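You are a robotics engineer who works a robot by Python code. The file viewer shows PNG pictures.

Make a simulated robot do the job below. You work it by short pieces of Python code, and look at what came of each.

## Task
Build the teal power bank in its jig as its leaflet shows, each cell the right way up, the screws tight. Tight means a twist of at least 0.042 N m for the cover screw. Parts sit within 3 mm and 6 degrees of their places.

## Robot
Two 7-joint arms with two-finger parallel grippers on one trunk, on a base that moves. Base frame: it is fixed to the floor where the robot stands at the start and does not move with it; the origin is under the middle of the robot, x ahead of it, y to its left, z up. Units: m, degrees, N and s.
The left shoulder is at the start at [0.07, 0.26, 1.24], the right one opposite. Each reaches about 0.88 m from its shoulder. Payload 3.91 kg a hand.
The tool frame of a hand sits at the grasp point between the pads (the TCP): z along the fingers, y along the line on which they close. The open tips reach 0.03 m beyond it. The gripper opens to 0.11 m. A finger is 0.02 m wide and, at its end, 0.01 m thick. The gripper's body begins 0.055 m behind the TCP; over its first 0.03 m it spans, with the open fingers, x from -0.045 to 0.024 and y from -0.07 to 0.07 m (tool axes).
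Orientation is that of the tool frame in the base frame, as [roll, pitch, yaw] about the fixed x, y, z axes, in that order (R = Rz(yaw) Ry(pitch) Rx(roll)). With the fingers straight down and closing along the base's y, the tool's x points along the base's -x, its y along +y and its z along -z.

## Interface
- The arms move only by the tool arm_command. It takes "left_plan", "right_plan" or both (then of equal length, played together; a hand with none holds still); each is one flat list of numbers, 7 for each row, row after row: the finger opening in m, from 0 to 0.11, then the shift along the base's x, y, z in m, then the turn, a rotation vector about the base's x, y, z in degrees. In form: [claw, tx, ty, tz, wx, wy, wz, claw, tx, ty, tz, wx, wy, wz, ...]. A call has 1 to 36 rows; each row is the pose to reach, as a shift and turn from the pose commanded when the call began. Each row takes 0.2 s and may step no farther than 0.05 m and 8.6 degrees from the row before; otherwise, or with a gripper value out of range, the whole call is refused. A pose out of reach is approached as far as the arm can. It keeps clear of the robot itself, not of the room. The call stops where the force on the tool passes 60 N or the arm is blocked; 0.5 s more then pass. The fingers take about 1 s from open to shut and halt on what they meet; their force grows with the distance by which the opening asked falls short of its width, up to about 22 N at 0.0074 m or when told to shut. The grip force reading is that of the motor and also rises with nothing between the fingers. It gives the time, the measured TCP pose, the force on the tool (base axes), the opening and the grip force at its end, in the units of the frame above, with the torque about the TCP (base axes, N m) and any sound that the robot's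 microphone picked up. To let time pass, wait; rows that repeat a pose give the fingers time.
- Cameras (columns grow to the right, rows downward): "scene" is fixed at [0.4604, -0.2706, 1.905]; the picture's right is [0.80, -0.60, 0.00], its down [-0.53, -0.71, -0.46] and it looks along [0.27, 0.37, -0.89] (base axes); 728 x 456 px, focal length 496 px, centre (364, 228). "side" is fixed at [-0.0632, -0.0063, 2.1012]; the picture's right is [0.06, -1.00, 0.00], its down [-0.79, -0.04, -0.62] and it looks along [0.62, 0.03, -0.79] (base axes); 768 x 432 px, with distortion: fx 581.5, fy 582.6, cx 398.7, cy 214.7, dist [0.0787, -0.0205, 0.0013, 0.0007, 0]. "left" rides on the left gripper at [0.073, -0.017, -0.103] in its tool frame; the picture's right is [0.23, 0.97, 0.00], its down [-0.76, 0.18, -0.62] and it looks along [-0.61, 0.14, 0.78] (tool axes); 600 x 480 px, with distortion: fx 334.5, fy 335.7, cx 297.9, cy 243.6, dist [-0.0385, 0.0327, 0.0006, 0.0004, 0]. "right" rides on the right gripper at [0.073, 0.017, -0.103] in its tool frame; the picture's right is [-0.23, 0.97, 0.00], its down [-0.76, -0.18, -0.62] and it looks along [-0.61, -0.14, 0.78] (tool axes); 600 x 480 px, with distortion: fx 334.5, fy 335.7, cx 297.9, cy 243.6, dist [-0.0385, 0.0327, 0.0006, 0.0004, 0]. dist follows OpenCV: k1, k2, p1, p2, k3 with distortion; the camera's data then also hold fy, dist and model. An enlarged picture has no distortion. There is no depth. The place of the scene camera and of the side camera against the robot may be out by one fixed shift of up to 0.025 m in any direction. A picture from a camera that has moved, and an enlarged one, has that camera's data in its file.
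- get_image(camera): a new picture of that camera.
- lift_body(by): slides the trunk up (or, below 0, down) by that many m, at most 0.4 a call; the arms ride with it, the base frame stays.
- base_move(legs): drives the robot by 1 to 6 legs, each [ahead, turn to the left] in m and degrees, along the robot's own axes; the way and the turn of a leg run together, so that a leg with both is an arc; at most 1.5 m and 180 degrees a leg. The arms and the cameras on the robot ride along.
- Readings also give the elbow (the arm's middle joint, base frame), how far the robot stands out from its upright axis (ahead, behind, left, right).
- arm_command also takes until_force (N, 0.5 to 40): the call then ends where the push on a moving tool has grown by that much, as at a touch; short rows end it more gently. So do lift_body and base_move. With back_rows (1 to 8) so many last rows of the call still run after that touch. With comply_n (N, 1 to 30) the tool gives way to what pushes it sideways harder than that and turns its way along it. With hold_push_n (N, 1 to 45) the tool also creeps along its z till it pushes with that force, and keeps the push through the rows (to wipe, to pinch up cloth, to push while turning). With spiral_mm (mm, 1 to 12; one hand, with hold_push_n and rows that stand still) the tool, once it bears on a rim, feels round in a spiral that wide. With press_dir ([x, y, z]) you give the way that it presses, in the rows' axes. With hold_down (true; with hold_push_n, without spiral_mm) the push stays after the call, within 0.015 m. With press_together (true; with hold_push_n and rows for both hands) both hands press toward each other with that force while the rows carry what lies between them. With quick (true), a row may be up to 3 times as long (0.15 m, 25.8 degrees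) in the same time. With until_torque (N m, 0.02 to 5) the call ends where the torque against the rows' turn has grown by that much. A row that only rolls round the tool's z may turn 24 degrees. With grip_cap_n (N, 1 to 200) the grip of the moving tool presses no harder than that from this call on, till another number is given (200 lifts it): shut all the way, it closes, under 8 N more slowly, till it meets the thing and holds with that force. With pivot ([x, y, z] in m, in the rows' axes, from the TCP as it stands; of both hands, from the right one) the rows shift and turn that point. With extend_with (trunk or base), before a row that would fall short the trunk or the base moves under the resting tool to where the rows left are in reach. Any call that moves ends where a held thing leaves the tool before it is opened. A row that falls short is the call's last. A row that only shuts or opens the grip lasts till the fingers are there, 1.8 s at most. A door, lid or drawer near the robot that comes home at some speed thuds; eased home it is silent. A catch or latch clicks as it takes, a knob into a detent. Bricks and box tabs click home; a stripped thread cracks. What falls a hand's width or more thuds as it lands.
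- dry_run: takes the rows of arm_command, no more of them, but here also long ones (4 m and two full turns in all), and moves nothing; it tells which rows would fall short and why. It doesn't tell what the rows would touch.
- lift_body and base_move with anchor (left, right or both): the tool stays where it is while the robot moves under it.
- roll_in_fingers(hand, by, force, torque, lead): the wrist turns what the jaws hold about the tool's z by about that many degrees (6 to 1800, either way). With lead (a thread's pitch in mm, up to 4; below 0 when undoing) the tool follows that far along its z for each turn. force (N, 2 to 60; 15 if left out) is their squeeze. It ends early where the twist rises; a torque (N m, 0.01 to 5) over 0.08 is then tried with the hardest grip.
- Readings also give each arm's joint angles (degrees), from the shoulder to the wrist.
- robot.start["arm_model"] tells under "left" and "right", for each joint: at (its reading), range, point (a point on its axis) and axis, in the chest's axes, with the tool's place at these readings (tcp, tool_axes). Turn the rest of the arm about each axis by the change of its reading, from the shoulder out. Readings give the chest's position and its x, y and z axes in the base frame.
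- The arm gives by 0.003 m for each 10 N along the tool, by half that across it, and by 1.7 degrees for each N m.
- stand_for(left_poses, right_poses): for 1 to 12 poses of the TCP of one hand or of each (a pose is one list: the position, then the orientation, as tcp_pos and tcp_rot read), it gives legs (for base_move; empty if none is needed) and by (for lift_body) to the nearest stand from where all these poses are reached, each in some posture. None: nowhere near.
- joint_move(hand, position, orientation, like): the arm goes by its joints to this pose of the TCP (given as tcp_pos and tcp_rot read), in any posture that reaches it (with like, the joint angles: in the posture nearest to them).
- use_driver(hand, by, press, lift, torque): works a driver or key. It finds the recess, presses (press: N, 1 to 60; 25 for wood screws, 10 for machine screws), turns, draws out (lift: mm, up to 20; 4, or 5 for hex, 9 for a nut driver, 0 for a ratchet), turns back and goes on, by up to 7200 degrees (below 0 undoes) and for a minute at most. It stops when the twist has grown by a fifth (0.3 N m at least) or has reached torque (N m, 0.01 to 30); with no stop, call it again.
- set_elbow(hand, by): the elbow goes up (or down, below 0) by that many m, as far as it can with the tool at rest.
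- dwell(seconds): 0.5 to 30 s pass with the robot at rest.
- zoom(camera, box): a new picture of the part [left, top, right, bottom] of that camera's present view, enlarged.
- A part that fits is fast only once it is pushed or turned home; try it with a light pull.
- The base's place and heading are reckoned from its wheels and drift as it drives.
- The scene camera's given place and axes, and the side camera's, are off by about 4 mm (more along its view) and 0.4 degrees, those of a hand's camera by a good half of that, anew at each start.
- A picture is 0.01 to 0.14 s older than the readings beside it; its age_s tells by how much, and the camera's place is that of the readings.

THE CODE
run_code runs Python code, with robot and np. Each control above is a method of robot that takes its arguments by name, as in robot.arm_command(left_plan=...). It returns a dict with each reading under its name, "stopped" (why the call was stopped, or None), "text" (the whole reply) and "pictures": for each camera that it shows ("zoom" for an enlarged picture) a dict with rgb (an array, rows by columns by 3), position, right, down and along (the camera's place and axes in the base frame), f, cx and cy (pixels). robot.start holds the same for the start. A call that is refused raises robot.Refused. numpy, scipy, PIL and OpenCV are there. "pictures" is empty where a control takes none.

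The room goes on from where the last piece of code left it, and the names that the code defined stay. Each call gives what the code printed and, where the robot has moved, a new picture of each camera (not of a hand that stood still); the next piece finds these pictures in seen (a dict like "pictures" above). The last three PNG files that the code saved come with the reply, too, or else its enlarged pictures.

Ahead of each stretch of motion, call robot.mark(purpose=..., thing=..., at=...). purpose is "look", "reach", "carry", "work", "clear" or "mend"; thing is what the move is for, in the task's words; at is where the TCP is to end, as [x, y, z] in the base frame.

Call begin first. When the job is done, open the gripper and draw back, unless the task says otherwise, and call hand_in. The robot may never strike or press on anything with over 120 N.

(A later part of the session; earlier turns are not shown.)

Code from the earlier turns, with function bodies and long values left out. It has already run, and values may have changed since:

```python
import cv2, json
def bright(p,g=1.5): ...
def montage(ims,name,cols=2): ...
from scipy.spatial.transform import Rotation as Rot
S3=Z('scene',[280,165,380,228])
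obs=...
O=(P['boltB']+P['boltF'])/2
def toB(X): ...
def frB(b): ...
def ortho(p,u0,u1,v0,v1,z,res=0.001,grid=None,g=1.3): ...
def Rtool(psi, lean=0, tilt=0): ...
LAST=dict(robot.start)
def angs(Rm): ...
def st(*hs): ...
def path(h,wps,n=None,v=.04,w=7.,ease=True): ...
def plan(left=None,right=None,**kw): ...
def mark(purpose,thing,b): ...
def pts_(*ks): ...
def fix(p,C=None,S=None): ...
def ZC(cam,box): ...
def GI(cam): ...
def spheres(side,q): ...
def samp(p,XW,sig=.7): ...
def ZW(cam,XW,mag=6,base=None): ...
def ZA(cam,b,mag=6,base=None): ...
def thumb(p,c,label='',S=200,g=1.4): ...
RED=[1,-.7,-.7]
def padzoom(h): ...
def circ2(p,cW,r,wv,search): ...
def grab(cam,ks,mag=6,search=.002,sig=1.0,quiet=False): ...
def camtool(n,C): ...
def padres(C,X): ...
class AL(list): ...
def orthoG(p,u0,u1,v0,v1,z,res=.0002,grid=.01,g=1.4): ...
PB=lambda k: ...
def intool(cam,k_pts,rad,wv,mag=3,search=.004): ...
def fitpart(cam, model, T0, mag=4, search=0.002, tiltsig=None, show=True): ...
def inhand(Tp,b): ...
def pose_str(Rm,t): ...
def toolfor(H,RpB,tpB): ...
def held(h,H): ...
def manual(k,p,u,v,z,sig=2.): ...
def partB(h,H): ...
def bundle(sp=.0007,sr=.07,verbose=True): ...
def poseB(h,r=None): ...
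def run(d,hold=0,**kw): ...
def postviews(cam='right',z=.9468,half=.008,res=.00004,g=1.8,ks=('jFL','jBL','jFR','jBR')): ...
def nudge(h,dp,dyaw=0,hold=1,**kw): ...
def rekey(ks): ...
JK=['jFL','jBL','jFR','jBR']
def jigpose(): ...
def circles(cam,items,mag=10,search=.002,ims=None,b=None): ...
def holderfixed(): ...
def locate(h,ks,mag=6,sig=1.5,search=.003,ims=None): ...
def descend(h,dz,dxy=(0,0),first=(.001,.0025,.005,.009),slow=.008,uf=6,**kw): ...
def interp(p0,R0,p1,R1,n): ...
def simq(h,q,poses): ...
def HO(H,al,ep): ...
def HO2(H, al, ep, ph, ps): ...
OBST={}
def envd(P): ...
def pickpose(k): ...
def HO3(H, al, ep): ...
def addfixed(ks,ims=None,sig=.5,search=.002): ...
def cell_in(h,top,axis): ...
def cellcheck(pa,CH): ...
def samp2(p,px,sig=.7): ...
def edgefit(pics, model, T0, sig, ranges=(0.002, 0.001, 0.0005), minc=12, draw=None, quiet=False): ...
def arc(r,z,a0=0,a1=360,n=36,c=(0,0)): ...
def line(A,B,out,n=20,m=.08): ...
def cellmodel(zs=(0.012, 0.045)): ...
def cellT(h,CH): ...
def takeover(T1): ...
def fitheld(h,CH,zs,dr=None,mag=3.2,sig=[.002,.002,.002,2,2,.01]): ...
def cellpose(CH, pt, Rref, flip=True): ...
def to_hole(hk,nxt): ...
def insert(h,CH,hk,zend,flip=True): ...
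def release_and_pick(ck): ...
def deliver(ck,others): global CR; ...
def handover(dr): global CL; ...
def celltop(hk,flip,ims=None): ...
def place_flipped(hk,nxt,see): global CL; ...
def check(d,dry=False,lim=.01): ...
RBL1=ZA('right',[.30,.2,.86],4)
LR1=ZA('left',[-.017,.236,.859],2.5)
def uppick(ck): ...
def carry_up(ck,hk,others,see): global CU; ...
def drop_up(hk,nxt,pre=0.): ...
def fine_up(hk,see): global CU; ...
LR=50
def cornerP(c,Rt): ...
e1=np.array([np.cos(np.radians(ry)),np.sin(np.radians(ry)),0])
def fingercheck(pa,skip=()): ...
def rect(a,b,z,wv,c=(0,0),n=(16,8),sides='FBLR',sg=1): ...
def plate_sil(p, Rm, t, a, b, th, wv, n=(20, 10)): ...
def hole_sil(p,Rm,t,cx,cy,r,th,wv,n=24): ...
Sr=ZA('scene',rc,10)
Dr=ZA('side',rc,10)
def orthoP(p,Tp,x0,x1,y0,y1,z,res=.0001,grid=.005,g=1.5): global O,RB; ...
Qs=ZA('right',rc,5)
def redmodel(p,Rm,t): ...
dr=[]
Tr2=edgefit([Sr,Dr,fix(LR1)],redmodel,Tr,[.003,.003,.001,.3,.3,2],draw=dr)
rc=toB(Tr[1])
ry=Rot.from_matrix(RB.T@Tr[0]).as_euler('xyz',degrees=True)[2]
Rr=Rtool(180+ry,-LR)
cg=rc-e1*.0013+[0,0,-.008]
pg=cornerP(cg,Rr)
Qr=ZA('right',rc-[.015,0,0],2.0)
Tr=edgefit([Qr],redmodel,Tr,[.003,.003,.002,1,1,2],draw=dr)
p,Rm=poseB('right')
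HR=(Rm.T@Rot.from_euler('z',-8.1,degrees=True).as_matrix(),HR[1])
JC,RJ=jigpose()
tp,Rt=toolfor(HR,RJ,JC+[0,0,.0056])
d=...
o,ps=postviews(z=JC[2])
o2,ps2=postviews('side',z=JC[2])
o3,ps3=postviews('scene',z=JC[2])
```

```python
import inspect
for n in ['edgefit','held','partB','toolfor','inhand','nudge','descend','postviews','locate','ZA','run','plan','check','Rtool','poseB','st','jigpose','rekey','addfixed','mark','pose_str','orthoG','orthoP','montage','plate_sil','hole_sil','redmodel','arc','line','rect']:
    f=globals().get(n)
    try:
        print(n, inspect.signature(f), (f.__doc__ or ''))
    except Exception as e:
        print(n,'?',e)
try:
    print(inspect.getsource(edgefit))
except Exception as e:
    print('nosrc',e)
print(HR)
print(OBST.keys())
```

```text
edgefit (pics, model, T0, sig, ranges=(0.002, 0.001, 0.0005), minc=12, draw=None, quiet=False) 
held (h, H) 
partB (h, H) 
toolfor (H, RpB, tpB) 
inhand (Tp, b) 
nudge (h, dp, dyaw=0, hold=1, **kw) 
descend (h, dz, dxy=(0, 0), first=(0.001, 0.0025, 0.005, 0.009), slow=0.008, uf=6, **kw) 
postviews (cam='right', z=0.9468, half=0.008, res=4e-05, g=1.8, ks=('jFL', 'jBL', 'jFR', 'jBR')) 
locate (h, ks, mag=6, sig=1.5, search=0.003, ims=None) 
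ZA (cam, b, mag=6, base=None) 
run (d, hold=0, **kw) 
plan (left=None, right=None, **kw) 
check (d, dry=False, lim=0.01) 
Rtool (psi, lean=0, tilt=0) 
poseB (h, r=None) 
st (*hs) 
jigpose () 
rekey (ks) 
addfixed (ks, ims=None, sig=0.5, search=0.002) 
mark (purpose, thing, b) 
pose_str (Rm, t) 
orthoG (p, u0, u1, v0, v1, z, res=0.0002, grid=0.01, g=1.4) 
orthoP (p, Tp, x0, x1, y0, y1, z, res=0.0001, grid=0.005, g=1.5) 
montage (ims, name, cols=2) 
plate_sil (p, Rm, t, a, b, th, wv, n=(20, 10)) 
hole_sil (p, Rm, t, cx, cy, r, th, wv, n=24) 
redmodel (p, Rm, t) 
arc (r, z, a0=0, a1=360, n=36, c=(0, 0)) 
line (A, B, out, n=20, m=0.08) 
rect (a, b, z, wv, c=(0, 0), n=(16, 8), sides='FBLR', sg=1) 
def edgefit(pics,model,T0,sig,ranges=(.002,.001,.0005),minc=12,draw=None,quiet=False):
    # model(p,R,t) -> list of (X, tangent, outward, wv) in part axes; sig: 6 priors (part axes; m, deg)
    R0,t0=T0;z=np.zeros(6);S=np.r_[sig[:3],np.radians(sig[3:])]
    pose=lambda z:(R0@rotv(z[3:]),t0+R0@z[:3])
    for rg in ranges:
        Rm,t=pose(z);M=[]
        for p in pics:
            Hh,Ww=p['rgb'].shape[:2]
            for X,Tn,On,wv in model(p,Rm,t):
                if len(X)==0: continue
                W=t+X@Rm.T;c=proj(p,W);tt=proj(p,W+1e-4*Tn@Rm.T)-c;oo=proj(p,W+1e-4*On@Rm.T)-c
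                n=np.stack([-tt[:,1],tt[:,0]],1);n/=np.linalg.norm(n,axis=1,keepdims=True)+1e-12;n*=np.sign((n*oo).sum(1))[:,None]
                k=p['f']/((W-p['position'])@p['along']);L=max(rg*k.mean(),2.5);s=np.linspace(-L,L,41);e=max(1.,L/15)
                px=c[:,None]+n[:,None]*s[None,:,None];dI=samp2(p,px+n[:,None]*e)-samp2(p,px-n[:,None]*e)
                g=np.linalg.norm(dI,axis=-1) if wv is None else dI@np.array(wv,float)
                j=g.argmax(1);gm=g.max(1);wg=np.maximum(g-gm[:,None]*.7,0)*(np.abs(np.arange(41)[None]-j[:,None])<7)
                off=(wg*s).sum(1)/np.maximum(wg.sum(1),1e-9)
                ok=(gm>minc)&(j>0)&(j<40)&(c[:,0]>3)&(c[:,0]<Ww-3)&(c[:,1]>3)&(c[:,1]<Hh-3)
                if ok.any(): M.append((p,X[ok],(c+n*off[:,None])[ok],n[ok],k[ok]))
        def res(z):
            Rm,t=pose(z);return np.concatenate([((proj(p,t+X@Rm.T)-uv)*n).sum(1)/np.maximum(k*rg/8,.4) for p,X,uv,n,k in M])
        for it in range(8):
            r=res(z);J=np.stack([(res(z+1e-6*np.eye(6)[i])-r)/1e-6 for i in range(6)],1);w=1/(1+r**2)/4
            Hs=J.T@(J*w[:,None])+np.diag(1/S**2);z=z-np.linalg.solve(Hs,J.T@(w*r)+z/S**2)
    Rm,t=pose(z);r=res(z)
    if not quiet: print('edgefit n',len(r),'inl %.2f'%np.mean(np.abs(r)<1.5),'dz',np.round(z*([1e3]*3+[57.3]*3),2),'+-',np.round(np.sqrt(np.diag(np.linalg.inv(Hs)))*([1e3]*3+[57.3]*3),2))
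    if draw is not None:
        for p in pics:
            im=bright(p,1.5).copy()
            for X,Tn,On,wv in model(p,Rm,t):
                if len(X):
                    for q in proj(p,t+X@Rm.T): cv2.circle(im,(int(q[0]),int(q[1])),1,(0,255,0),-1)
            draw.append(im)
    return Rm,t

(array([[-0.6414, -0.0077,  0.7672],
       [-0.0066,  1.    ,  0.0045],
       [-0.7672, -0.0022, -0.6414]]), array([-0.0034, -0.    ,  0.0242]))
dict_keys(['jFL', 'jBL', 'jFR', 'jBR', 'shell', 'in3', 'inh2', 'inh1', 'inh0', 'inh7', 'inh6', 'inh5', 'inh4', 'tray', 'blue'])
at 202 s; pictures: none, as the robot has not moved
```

```python
def redpics(cams=('scene','side','left','right')):
    Rw,tw=held('right',HR);ps=[]
    for cam in cams:
        b=GI(cam)
        for x in(-.045,.045):
            for y in ((0,) if cam in('scene','side') else (-.02,.02)):
                p=ZW(cam,tw+Rw@np.array([x,y,0]),6 if cam in('scene','side','left') else 3,b)
                if p is not None: ps.append(p)
    return ps
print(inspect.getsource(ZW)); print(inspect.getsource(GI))
for cams in [('scene',),('side',),('left',),('right',),('scene','side','left','right')]:
    dr=[]
    ps=redpics(cams)
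    T=edgefit(ps,redmodel,held('right',HR),[.002,.002,.001,.5,.5,1],draw=dr)
    print(cams,pose_str(*T))
print('jig',jigpose()[0]*1e3, np.degrees(np.arctan2(jigpose()[1][1,0],jigpose()[1][0,0])))
montage([cv2.resize(d,(480,int(480*d.shape[0]/d.shape[1]))) for d in dr],'a.png',4)
```

```text
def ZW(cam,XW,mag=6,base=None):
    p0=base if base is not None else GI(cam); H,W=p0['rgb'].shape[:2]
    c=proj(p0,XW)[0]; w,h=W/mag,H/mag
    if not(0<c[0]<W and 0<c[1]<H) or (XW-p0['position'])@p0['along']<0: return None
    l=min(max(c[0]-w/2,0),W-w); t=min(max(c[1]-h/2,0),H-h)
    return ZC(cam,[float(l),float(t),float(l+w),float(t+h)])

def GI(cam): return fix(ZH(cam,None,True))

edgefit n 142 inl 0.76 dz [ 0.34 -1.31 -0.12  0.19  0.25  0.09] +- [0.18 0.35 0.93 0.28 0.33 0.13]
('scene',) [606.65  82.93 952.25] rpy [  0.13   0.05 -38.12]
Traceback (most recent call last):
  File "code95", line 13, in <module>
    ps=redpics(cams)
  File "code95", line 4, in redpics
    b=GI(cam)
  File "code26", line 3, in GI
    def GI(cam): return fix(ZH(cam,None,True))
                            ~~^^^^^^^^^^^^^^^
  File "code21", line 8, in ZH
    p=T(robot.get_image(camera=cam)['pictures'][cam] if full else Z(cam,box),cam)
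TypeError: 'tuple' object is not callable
at 202 s; pictures: 827_zoom.png, 828_zoom.png
```

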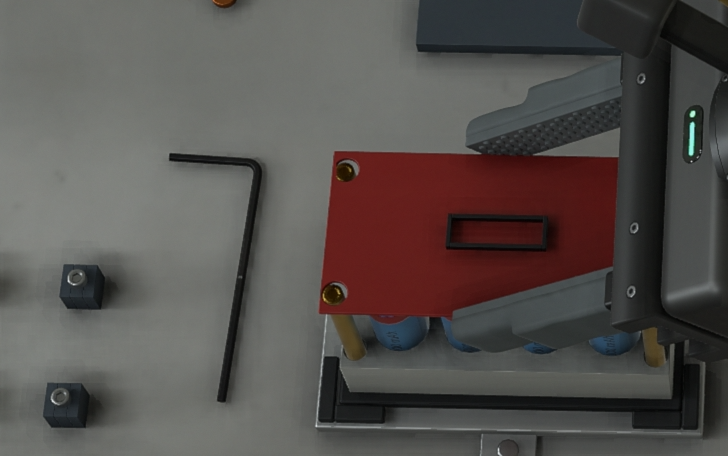

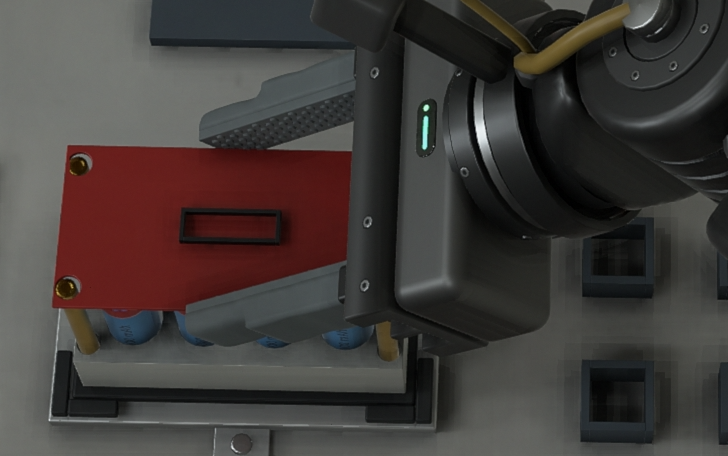

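```python
import re
def T(p,name): p['name']=name; return p
def pB(Tp):
    Rm=RB.T@Tp[0];return '%s rpy %s'%(np.round(toB(Tp[1])*1e3,2),np.round(Rot.from_matrix(Rm).as_euler('xyz',degrees=True),2))
for cams in [('scene',),('side',),('left',),('right',),('scene','side','left','right')]:
    dr=[]
    ps=redpics(cams)
    Tr=edgefit(ps,redmodel,held('right',HR),[.002,.002,.001,.5,.5,1],draw=dr)
    print(cams,pB(Tr))
print('held',pB(held('right',HR)))
print('jig',jigpose()[0]*1e3, np.degrees(np.arctan2(jigpose()[1][1,0],jigpose()[1][0,0])))
montage([cv2.resize(d,(480,320)) for d in dr],'a.png',4)
```

```text
edgefit n 142 inl 0.74 dz [ 0.34 -1.3  -0.14  0.18  0.26  0.11] +- [0.18 0.35 0.93 0.28 0.33 0.13]
('scene',) [  2.73  -1.76 952.23] rpy [ 0.12  0.06 -0.12]
edgefit n 183 inl 0.77 dz [ 0.28 -0.83 -0.79  0.39  0.31  0.09] +- [0.34 0.37 0.87 0.21 0.14 0.07]
('side',) [  2.68  -1.29 951.58] rpy [ 0.33  0.11 -0.14]
edgefit n 229 inl 0.80 dz [ 2.84 -1.82 -0.37  1.   -0.19  0.41] +- [0.59 0.13 0.13 0.06 0.03 0.06]
('left',) [  5.23  -2.29 952.  ] rpy [ 0.93 -0.39  0.18]
edgefit n 114 inl 0.66 dz [ 0.01  0.08 -0.15  0.39  0.41  0.14] +- [0.14 0.03 0.12 0.13 0.18 0.05]
('right',) [  2.41  -0.38 952.22] rpy [ 0.33  0.21 -0.08]
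edgefit n 584 inl 0.54 dz [ 0.08 -1.33  0.18  0.94 -0.06  0.01] +- [0.03 0.03 0.02 0.05 0.02 0.04]
('scene', 'side', 'left', 'right') [  2.47  -1.79 952.55] rpy [ 0.88 -0.26 -0.21]
held [  2.4   -0.46 952.36] rpy [-0.06 -0.2  -0.22]
jig [  1.1487  -0.3495 947.8561] 0.1166106687210798
at 202 s; pictures: a.png
```

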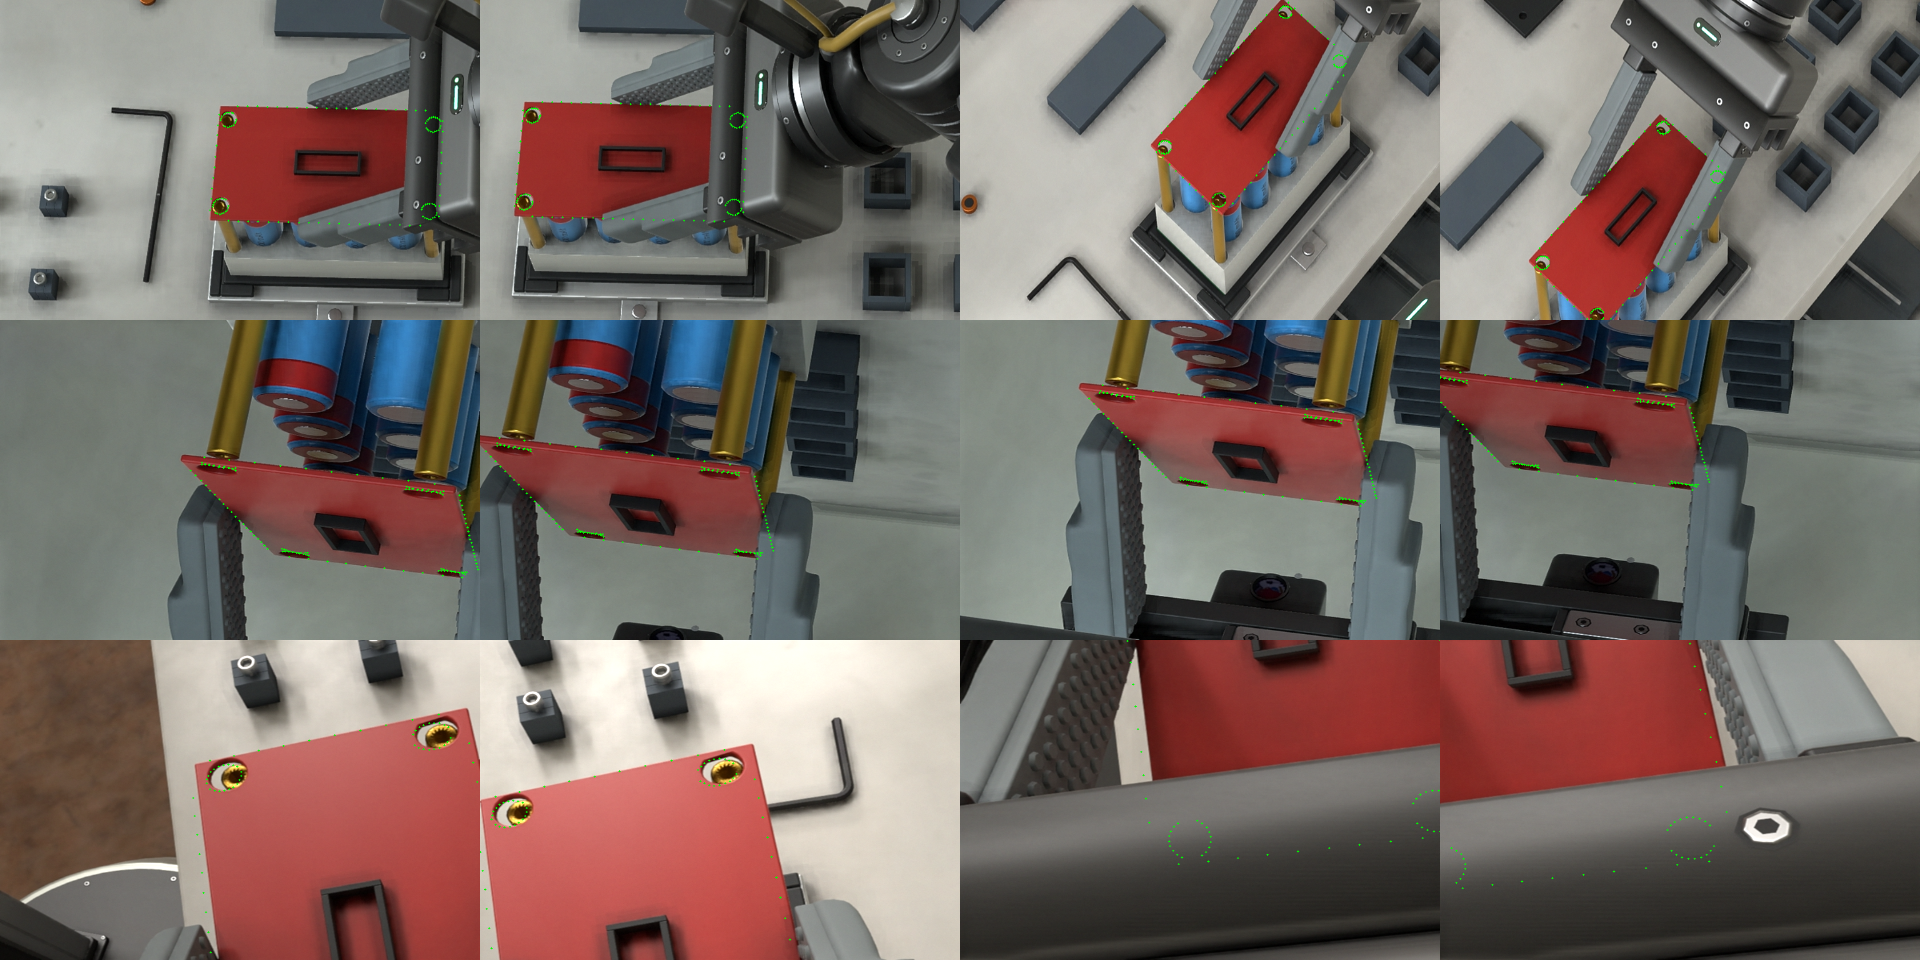

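```python
Tr=edgefit(redpics(('scene','side')),redmodel,held('right',HR),[.002,.002,.001,.5,.5,1]);print(pB(Tr))
c=toB(Tr[1]);jc,jR=jigpose()
dp=(jc-c)*1e3;dp[2]=-1.3;print(dp)
mark('carry','red board',poseB('right')[0]+[dp[0]*1e-3,dp[1]*1e-3,-.022])
r=nudge('right',dp,dyaw=.25)
Tr=edgefit(redpics(('scene','side')),redmodel,held('right',HR),[.002,.002,.001,.5,.5,1]);print(pB(Tr))
ims=[]
for cam in('scene','side','right'):
    o,_=postviews(cam,z=.9479);ims+=o
montage(ims,'a.png',4);st('right')
```

```text
edgefit n 324 inl 0.69 dz [ 0.25 -0.98 -0.69  0.49  0.32  0.14] +- [0.04 0.06 0.12 0.17 0.1  0.06]
[  2.65  -1.44 951.68] rpy [ 0.43  0.12 -0.08]
[-1.5025  1.095  -1.3   ]
edgefit n 329 inl 0.78 dz [ 0.81 -0.66 -0.25  0.38  0.51 -0.15] +- [0.04 0.06 0.12 0.17 0.1  0.05]
[  1.63  -0.1  950.59] rpy [0.38 0.21 0.05]
right tcp [ 17.1   0.7 969.1] tip [ -5.8   0.5 949.7] psi/lean/tilt [-179.42  -49.8    -0.17] w 0.0569 g 22.7 F [0.2, 0.1, -0.3] M [-0.04, 0.0, -0.02] 
   q [123.5, 30.8, -122.0, 110.2, -12.6, 42.8, -96.8] clr 0.021 wall:elbow
   t 202.5 stopped None chest [-0.206 -0.39   1.029]
at 202 s; pictures: scene, side, a.png
```

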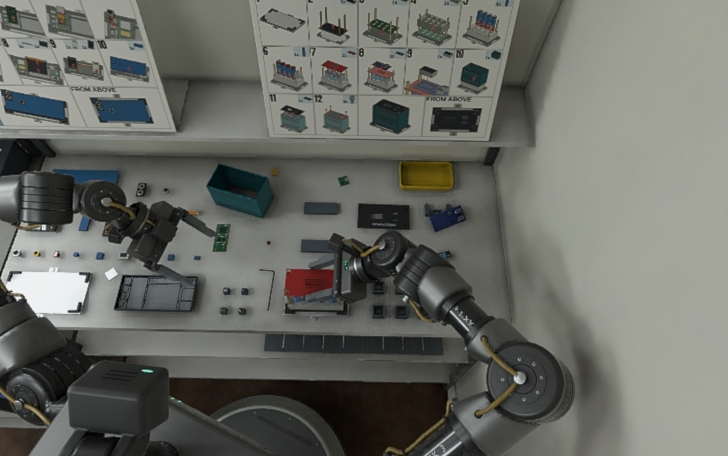

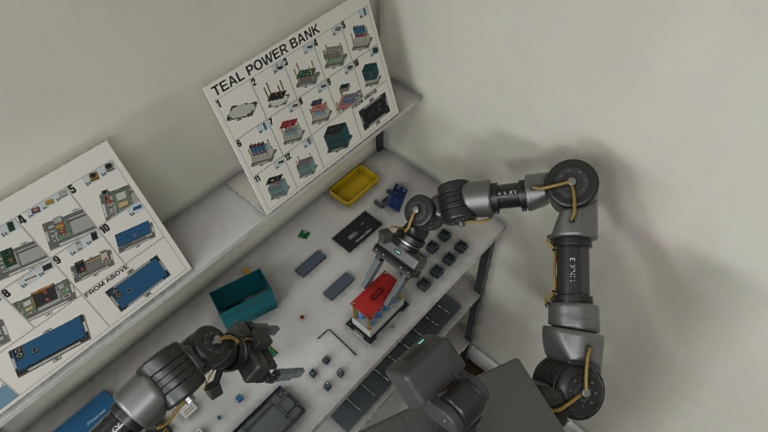

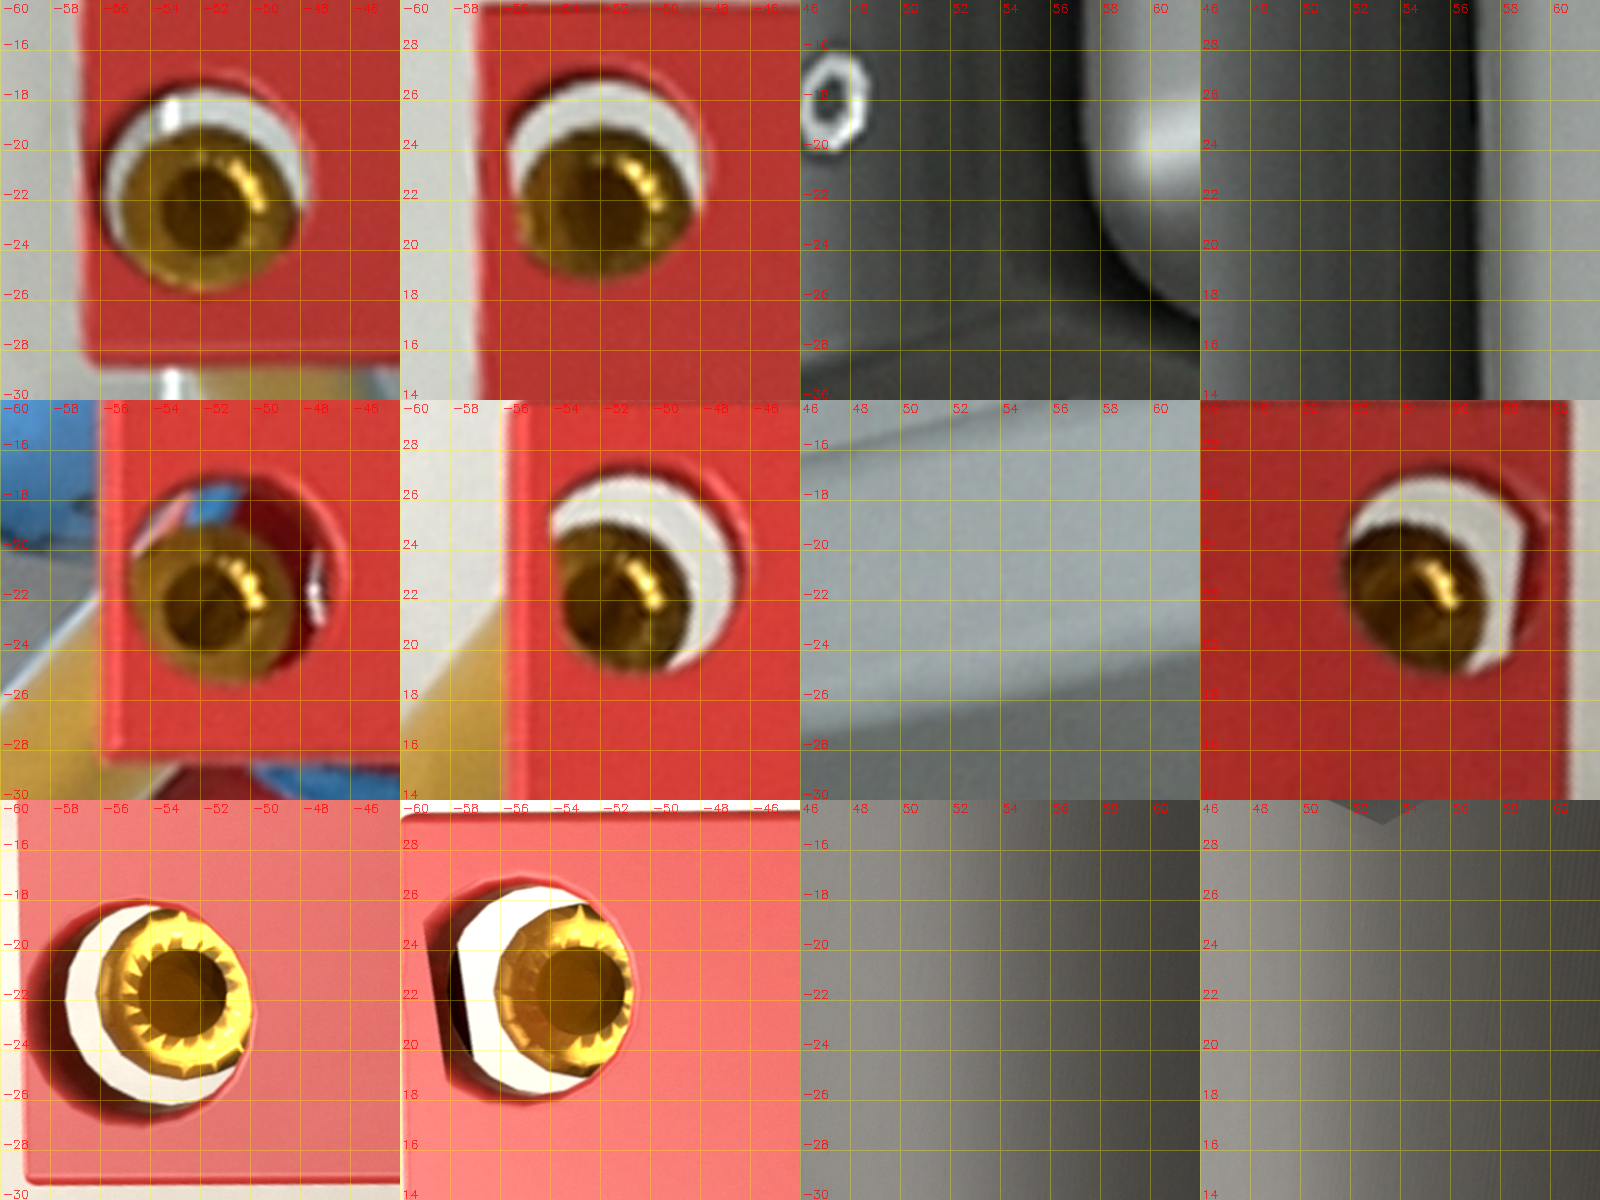

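```python
r=descend('right',.023,(-.4,-.2),uf=6)
st('right')
Tr=edgefit(redpics(('scene','side')),redmodel,held('right',HR),[.002,.002,.001,.5,.5,1]);print(pB(Tr))
p=ZA('left',[0,0,.93],3);q=ZA('side',[0,0,.93],6)
montage([bright(p,1.5),bright(q,1.3)],'a.png',2)
```

```text
right tcp [ 16.2  -0.2 946.3] tip [ -6.8  -0.4 927. ] psi/lean/tilt [-179.37  -50.1    -0.08] w 0.0569 g 22.1 F [0.3, 0.0, 5.6] M [-0.08, 0.12, -0.03] 
   q [121.3, 30.5, -122.8, 110.8, -12.4, 40.7, -98.7] clr 0.020 wall:elbow
   t 204.8 stopped None chest [-0.206 -0.391  1.029]
edgefit n 244 inl 0.84 dz [ 0.15 -0.36  1.49  0.39  0.21  0.11] +- [0.05 0.07 0.14 0.19 0.11 0.06]
[  0.02  -0.71 929.61] rpy [0.26 0.2  0.36]
at 205 s; pictures: scene, right, side, a.png
```

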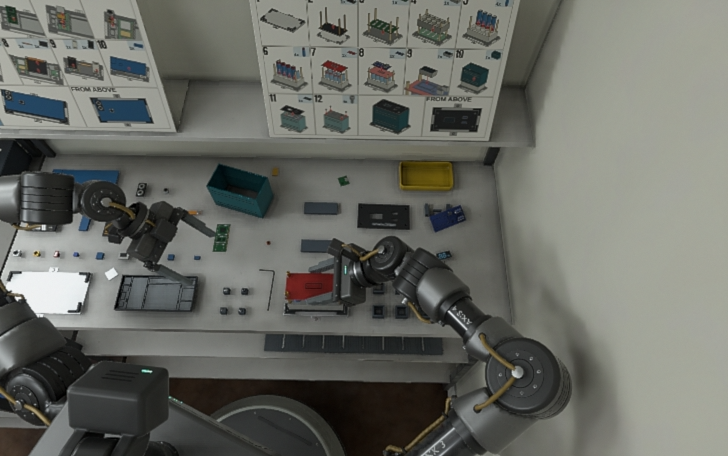

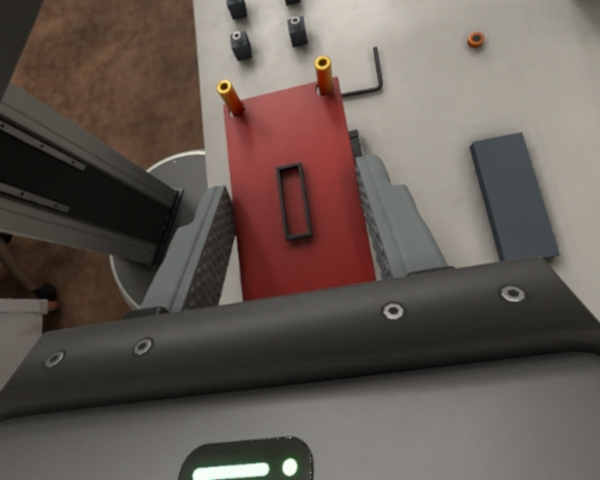

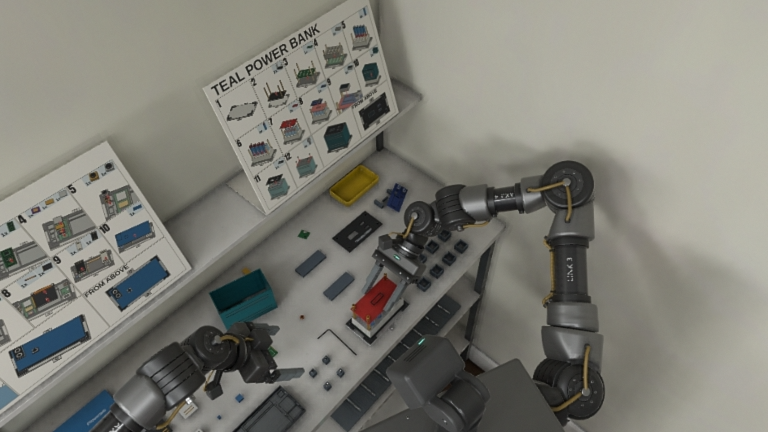

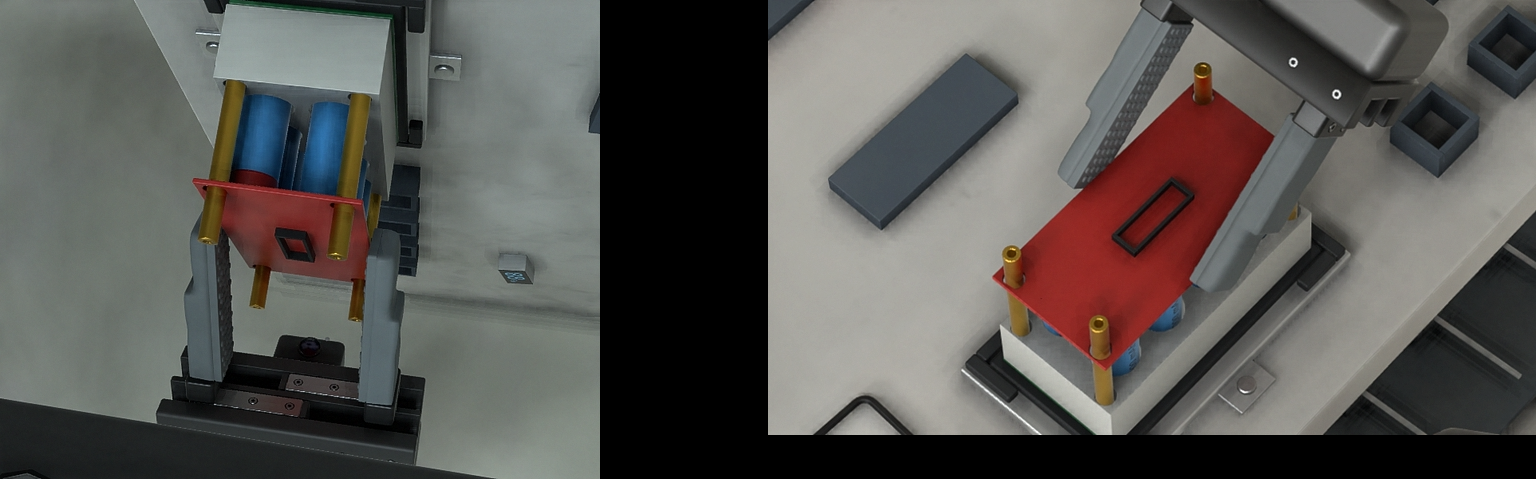

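```python
a=ZC('scene',[305,45,395,101]);b=ZC('scene',[385,45,475,101]);c=ZC('scene',[275,88,365,144]);d=ZC('scene',[420,88,510,144])
montage([bright(x,1.3) for x in(a,b,c,d)],'a.png',2)
e=ZA('scene',[.3,.2,.86],8);f_=ZA('side',[.3,.2,.86],8);g_=ZA('left',[.3,.2,.86],6);h_=ZA('side',[.283,.103,.86],8)
montage([bright(x,1.6) for x in(e,f_,g_,RBL1)],'b.png',2)
for k in['bBL','bBR','bFR','bFL','usbB','usbF']: print(k,np.round(PB(k)*1e3,1),len(obs[k]))
```

```text
bBL [253.3 199.8 868.3] 2
bBR [329.8 234.9 868. ] 2
bFR [343.6 201.9 852.2] 2
bFL [267.6 167.6 851.8] 2
usbB [321.1 214.4 874.1] 2
usbF [327.9 200.1 865.5] 2
at 205 s; pictures: a.png, b.png
```

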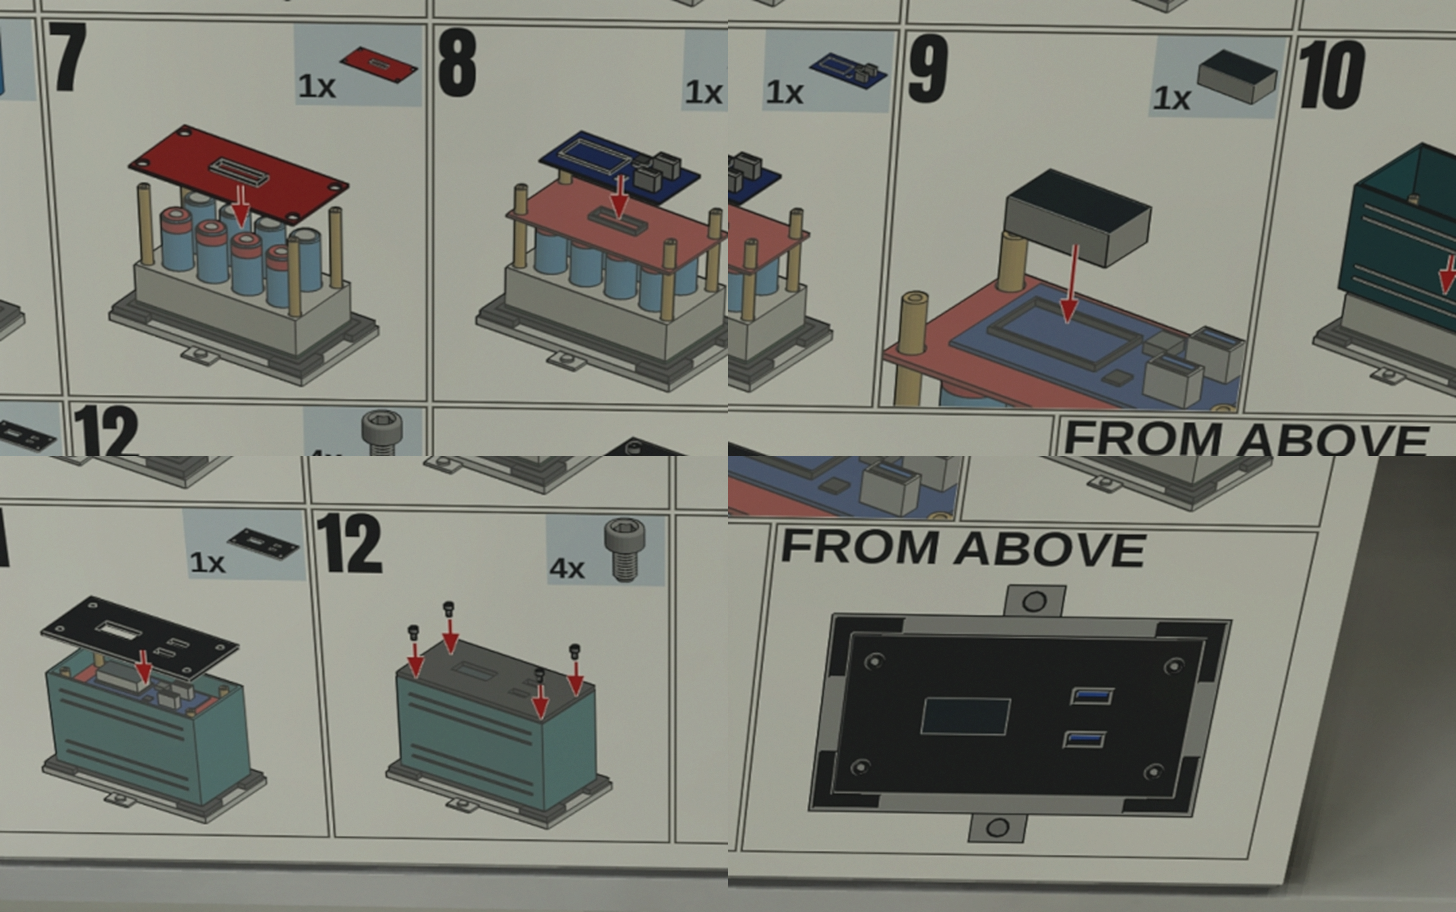

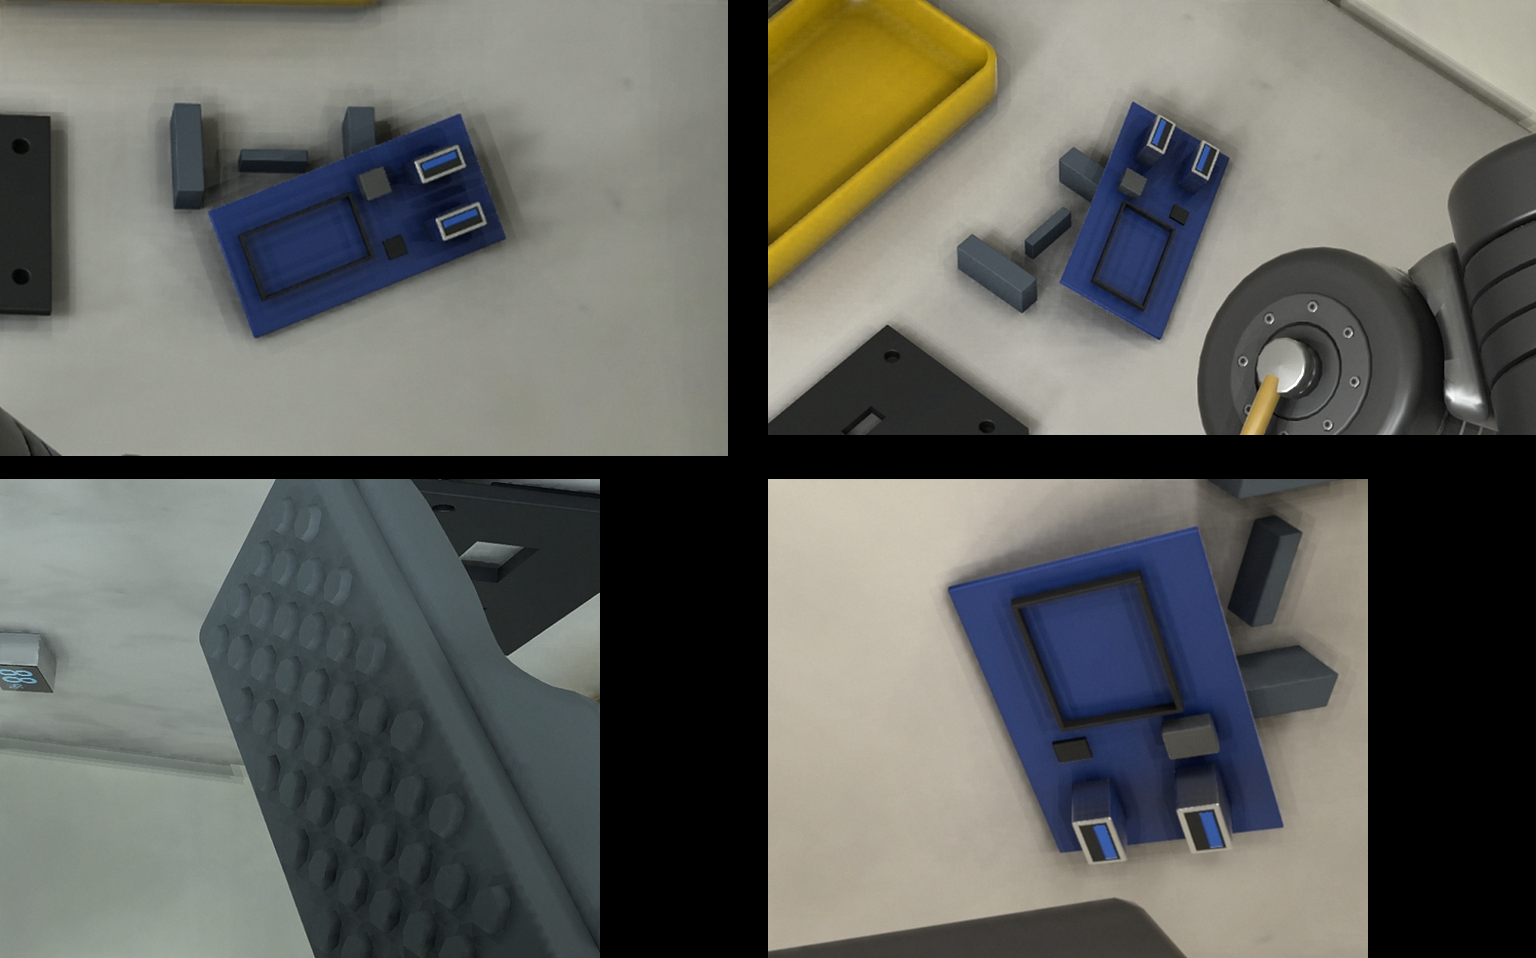

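```python
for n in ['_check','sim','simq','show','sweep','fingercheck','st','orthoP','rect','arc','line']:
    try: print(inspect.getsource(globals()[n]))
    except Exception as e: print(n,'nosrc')
print(OBST['blue'],OBST['tray'],OBST['shell'],OBST['jFL'],OBST['inh0'])
```

```text
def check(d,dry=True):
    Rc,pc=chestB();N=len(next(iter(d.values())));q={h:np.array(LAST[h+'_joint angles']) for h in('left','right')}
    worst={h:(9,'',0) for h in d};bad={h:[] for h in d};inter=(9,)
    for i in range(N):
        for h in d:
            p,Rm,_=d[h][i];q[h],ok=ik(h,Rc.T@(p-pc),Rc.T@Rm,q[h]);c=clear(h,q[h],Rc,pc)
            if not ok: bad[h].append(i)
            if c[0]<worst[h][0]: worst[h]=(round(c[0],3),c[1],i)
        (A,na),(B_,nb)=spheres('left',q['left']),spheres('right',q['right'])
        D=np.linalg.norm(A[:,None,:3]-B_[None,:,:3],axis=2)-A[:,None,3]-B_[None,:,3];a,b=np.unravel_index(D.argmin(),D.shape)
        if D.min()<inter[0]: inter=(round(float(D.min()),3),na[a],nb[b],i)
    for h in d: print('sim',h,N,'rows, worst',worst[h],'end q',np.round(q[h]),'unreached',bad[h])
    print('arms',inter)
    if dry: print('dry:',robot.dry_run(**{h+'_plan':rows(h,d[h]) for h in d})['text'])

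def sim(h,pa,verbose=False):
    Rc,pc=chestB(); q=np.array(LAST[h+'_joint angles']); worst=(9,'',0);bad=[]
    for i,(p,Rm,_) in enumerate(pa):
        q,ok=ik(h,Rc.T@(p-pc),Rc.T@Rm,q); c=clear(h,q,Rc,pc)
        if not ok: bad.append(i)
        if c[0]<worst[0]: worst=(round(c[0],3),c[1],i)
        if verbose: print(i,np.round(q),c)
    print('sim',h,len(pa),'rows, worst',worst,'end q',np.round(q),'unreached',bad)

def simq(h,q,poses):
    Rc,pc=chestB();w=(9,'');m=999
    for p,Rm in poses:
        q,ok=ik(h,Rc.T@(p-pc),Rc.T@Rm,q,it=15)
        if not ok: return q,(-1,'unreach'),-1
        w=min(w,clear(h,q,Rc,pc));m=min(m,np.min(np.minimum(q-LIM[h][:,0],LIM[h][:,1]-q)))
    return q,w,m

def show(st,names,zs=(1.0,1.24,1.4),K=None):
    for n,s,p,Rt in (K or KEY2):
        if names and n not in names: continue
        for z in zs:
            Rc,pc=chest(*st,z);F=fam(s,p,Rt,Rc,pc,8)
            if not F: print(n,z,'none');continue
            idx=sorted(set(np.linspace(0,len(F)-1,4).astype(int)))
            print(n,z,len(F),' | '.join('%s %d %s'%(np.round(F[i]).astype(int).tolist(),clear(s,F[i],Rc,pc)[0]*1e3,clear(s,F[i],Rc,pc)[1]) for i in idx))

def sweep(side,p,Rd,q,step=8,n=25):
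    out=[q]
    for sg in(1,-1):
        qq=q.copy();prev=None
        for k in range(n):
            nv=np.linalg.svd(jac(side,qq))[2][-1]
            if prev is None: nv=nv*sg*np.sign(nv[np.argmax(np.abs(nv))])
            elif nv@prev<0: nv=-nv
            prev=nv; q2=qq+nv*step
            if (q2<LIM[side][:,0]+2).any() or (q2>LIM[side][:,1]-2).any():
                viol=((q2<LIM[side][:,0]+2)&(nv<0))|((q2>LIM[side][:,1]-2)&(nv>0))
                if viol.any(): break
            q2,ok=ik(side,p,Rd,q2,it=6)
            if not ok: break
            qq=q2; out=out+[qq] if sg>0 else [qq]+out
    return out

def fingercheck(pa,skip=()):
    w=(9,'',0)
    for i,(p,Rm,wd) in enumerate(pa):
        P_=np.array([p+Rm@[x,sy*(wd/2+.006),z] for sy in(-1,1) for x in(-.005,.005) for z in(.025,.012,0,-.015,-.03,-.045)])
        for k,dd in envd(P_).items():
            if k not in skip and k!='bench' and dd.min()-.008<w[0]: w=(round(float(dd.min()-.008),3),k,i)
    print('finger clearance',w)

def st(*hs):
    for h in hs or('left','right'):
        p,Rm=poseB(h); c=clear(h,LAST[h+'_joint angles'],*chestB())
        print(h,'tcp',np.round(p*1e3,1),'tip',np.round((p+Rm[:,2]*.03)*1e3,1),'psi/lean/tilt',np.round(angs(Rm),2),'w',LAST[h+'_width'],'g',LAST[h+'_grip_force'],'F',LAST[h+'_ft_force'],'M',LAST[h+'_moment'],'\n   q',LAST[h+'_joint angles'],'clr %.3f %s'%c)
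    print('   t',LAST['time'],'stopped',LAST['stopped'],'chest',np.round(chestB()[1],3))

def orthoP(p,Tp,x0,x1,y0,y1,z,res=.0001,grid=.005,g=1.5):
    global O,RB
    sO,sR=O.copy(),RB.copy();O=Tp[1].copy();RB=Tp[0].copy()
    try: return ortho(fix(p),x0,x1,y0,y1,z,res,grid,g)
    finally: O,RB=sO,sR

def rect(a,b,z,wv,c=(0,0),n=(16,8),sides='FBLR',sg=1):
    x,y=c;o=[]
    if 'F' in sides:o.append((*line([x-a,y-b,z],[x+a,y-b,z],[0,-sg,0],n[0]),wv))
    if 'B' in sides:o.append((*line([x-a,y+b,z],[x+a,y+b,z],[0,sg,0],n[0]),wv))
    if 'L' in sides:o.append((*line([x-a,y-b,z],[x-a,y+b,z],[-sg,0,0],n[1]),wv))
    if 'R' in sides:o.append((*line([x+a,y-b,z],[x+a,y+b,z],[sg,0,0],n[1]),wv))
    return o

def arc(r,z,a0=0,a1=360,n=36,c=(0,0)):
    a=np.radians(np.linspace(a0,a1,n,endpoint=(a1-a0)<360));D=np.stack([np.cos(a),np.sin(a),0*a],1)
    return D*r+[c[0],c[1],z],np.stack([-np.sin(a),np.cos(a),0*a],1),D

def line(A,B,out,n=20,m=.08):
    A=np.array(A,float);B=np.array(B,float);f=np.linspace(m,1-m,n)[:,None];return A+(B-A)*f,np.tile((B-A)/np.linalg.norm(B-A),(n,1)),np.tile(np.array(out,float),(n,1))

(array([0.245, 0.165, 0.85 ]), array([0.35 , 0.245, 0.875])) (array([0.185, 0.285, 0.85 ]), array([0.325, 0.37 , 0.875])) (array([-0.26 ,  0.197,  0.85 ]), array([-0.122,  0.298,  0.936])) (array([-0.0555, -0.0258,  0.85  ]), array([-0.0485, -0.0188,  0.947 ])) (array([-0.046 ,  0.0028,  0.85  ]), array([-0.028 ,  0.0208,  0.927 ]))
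at 205 s; pictures: none, as the robot has not moved
```

```python
C4=[PB(k) for k in['bFL','bFR','bBR','bBL']]
ex=(C4[1]-C4[0]+C4[2]-C4[3]);ey=(C4[3]-C4[0]+C4[2]-C4[1]);print(np.linalg.norm(ex)/2,np.linalg.norm(ey)/2)
ex/=np.linalg.norm(ex);ez=np.cross(ex,ey);ez/=np.linalg.norm(ez);ey=np.cross(ez,ex)
TB0=(RB@np.stack([ex,ey,ez],1),frB(np.mean(C4,0)))
BLU=[-.7,-.7,.3]
for a_,b_ in[(.042,.0195),(.042,.02),(.0425,.02),(.0415,.0195),(.042,.019)]:
    bluemodel=lambda p,Rm,t:plate_sil(p,Rm,t,a_,b_,.0016,[.8,.8,.2])
    dr=[];Tb=edgefit([e,f_],bluemodel,TB0,[.002,.002,.002,2,2,2],draw=dr);print(a_,b_,pB(Tb))
a_,b_=.042,.0195
Tb=edgefit([e,f_],bluemodel,TB0,[.002,.002,.002,2,2,2],draw=dr)
montage([orthoP(p,Tb,-.048,.048,-.026,.026,0,.0001) for p in(e,f_,RBL1)],'a.png',2)
```

```text
0.08384673582975306 0.039000603370158496
edgefit n 93 inl 0.75 dz [ 0.3  -0.63 -0.62  2.86  0.69  0.06] +- [0.15 0.06 0.25 0.49 0.13 0.11]
0.042 0.0195 [298.99 200.88 859.22] rpy [27.35  0.56 24.83]
edgefit n 100 inl 0.82 dz [ 0.29 -0.21 -0.6   3.42  0.69  0.1 ] +- [0.14 0.05 0.24 0.44 0.14 0.09]
0.042 0.02 [298.83 201.22 859.41] rpy [27.92  0.55 24.87]
edgefit n 98 inl 0.76 dz [ 0.81 -0.25 -1.16  3.1   1.44  0.01] +- [0.18 0.05 0.27 0.46 0.15 0.09]
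0.0425 0.02 [299.22 201.6  858.89] rpy [27.6   1.26 25.11]
edgefit n 93 inl 0.81 dz [ 0.49 -0.65 -0.88  2.79 -0.29  0.21] +- [0.15 0.06 0.25 0.53 0.14 0.12]
0.0415 0.0195 [299.13 201.04 858.97] rpy [27.28 -0.38 24.54]
edgefit n 79 inl 0.91 dz [ 0.23 -1.13 -0.54  2.99  0.66  0.08] +- [0.14 0.06 0.24 0.51 0.13 0.12]
0.042 0.019 [299.13 200.4  859.08] rpy [27.48  0.53 24.84]
edgefit n 93 inl 0.75 dz [ 0.3  -0.63 -0.62  2.86  0.69  0.06] +- [0.15 0.06 0.25 0.49 0.13 0.11]
at 205 s; pictures: a.png
```

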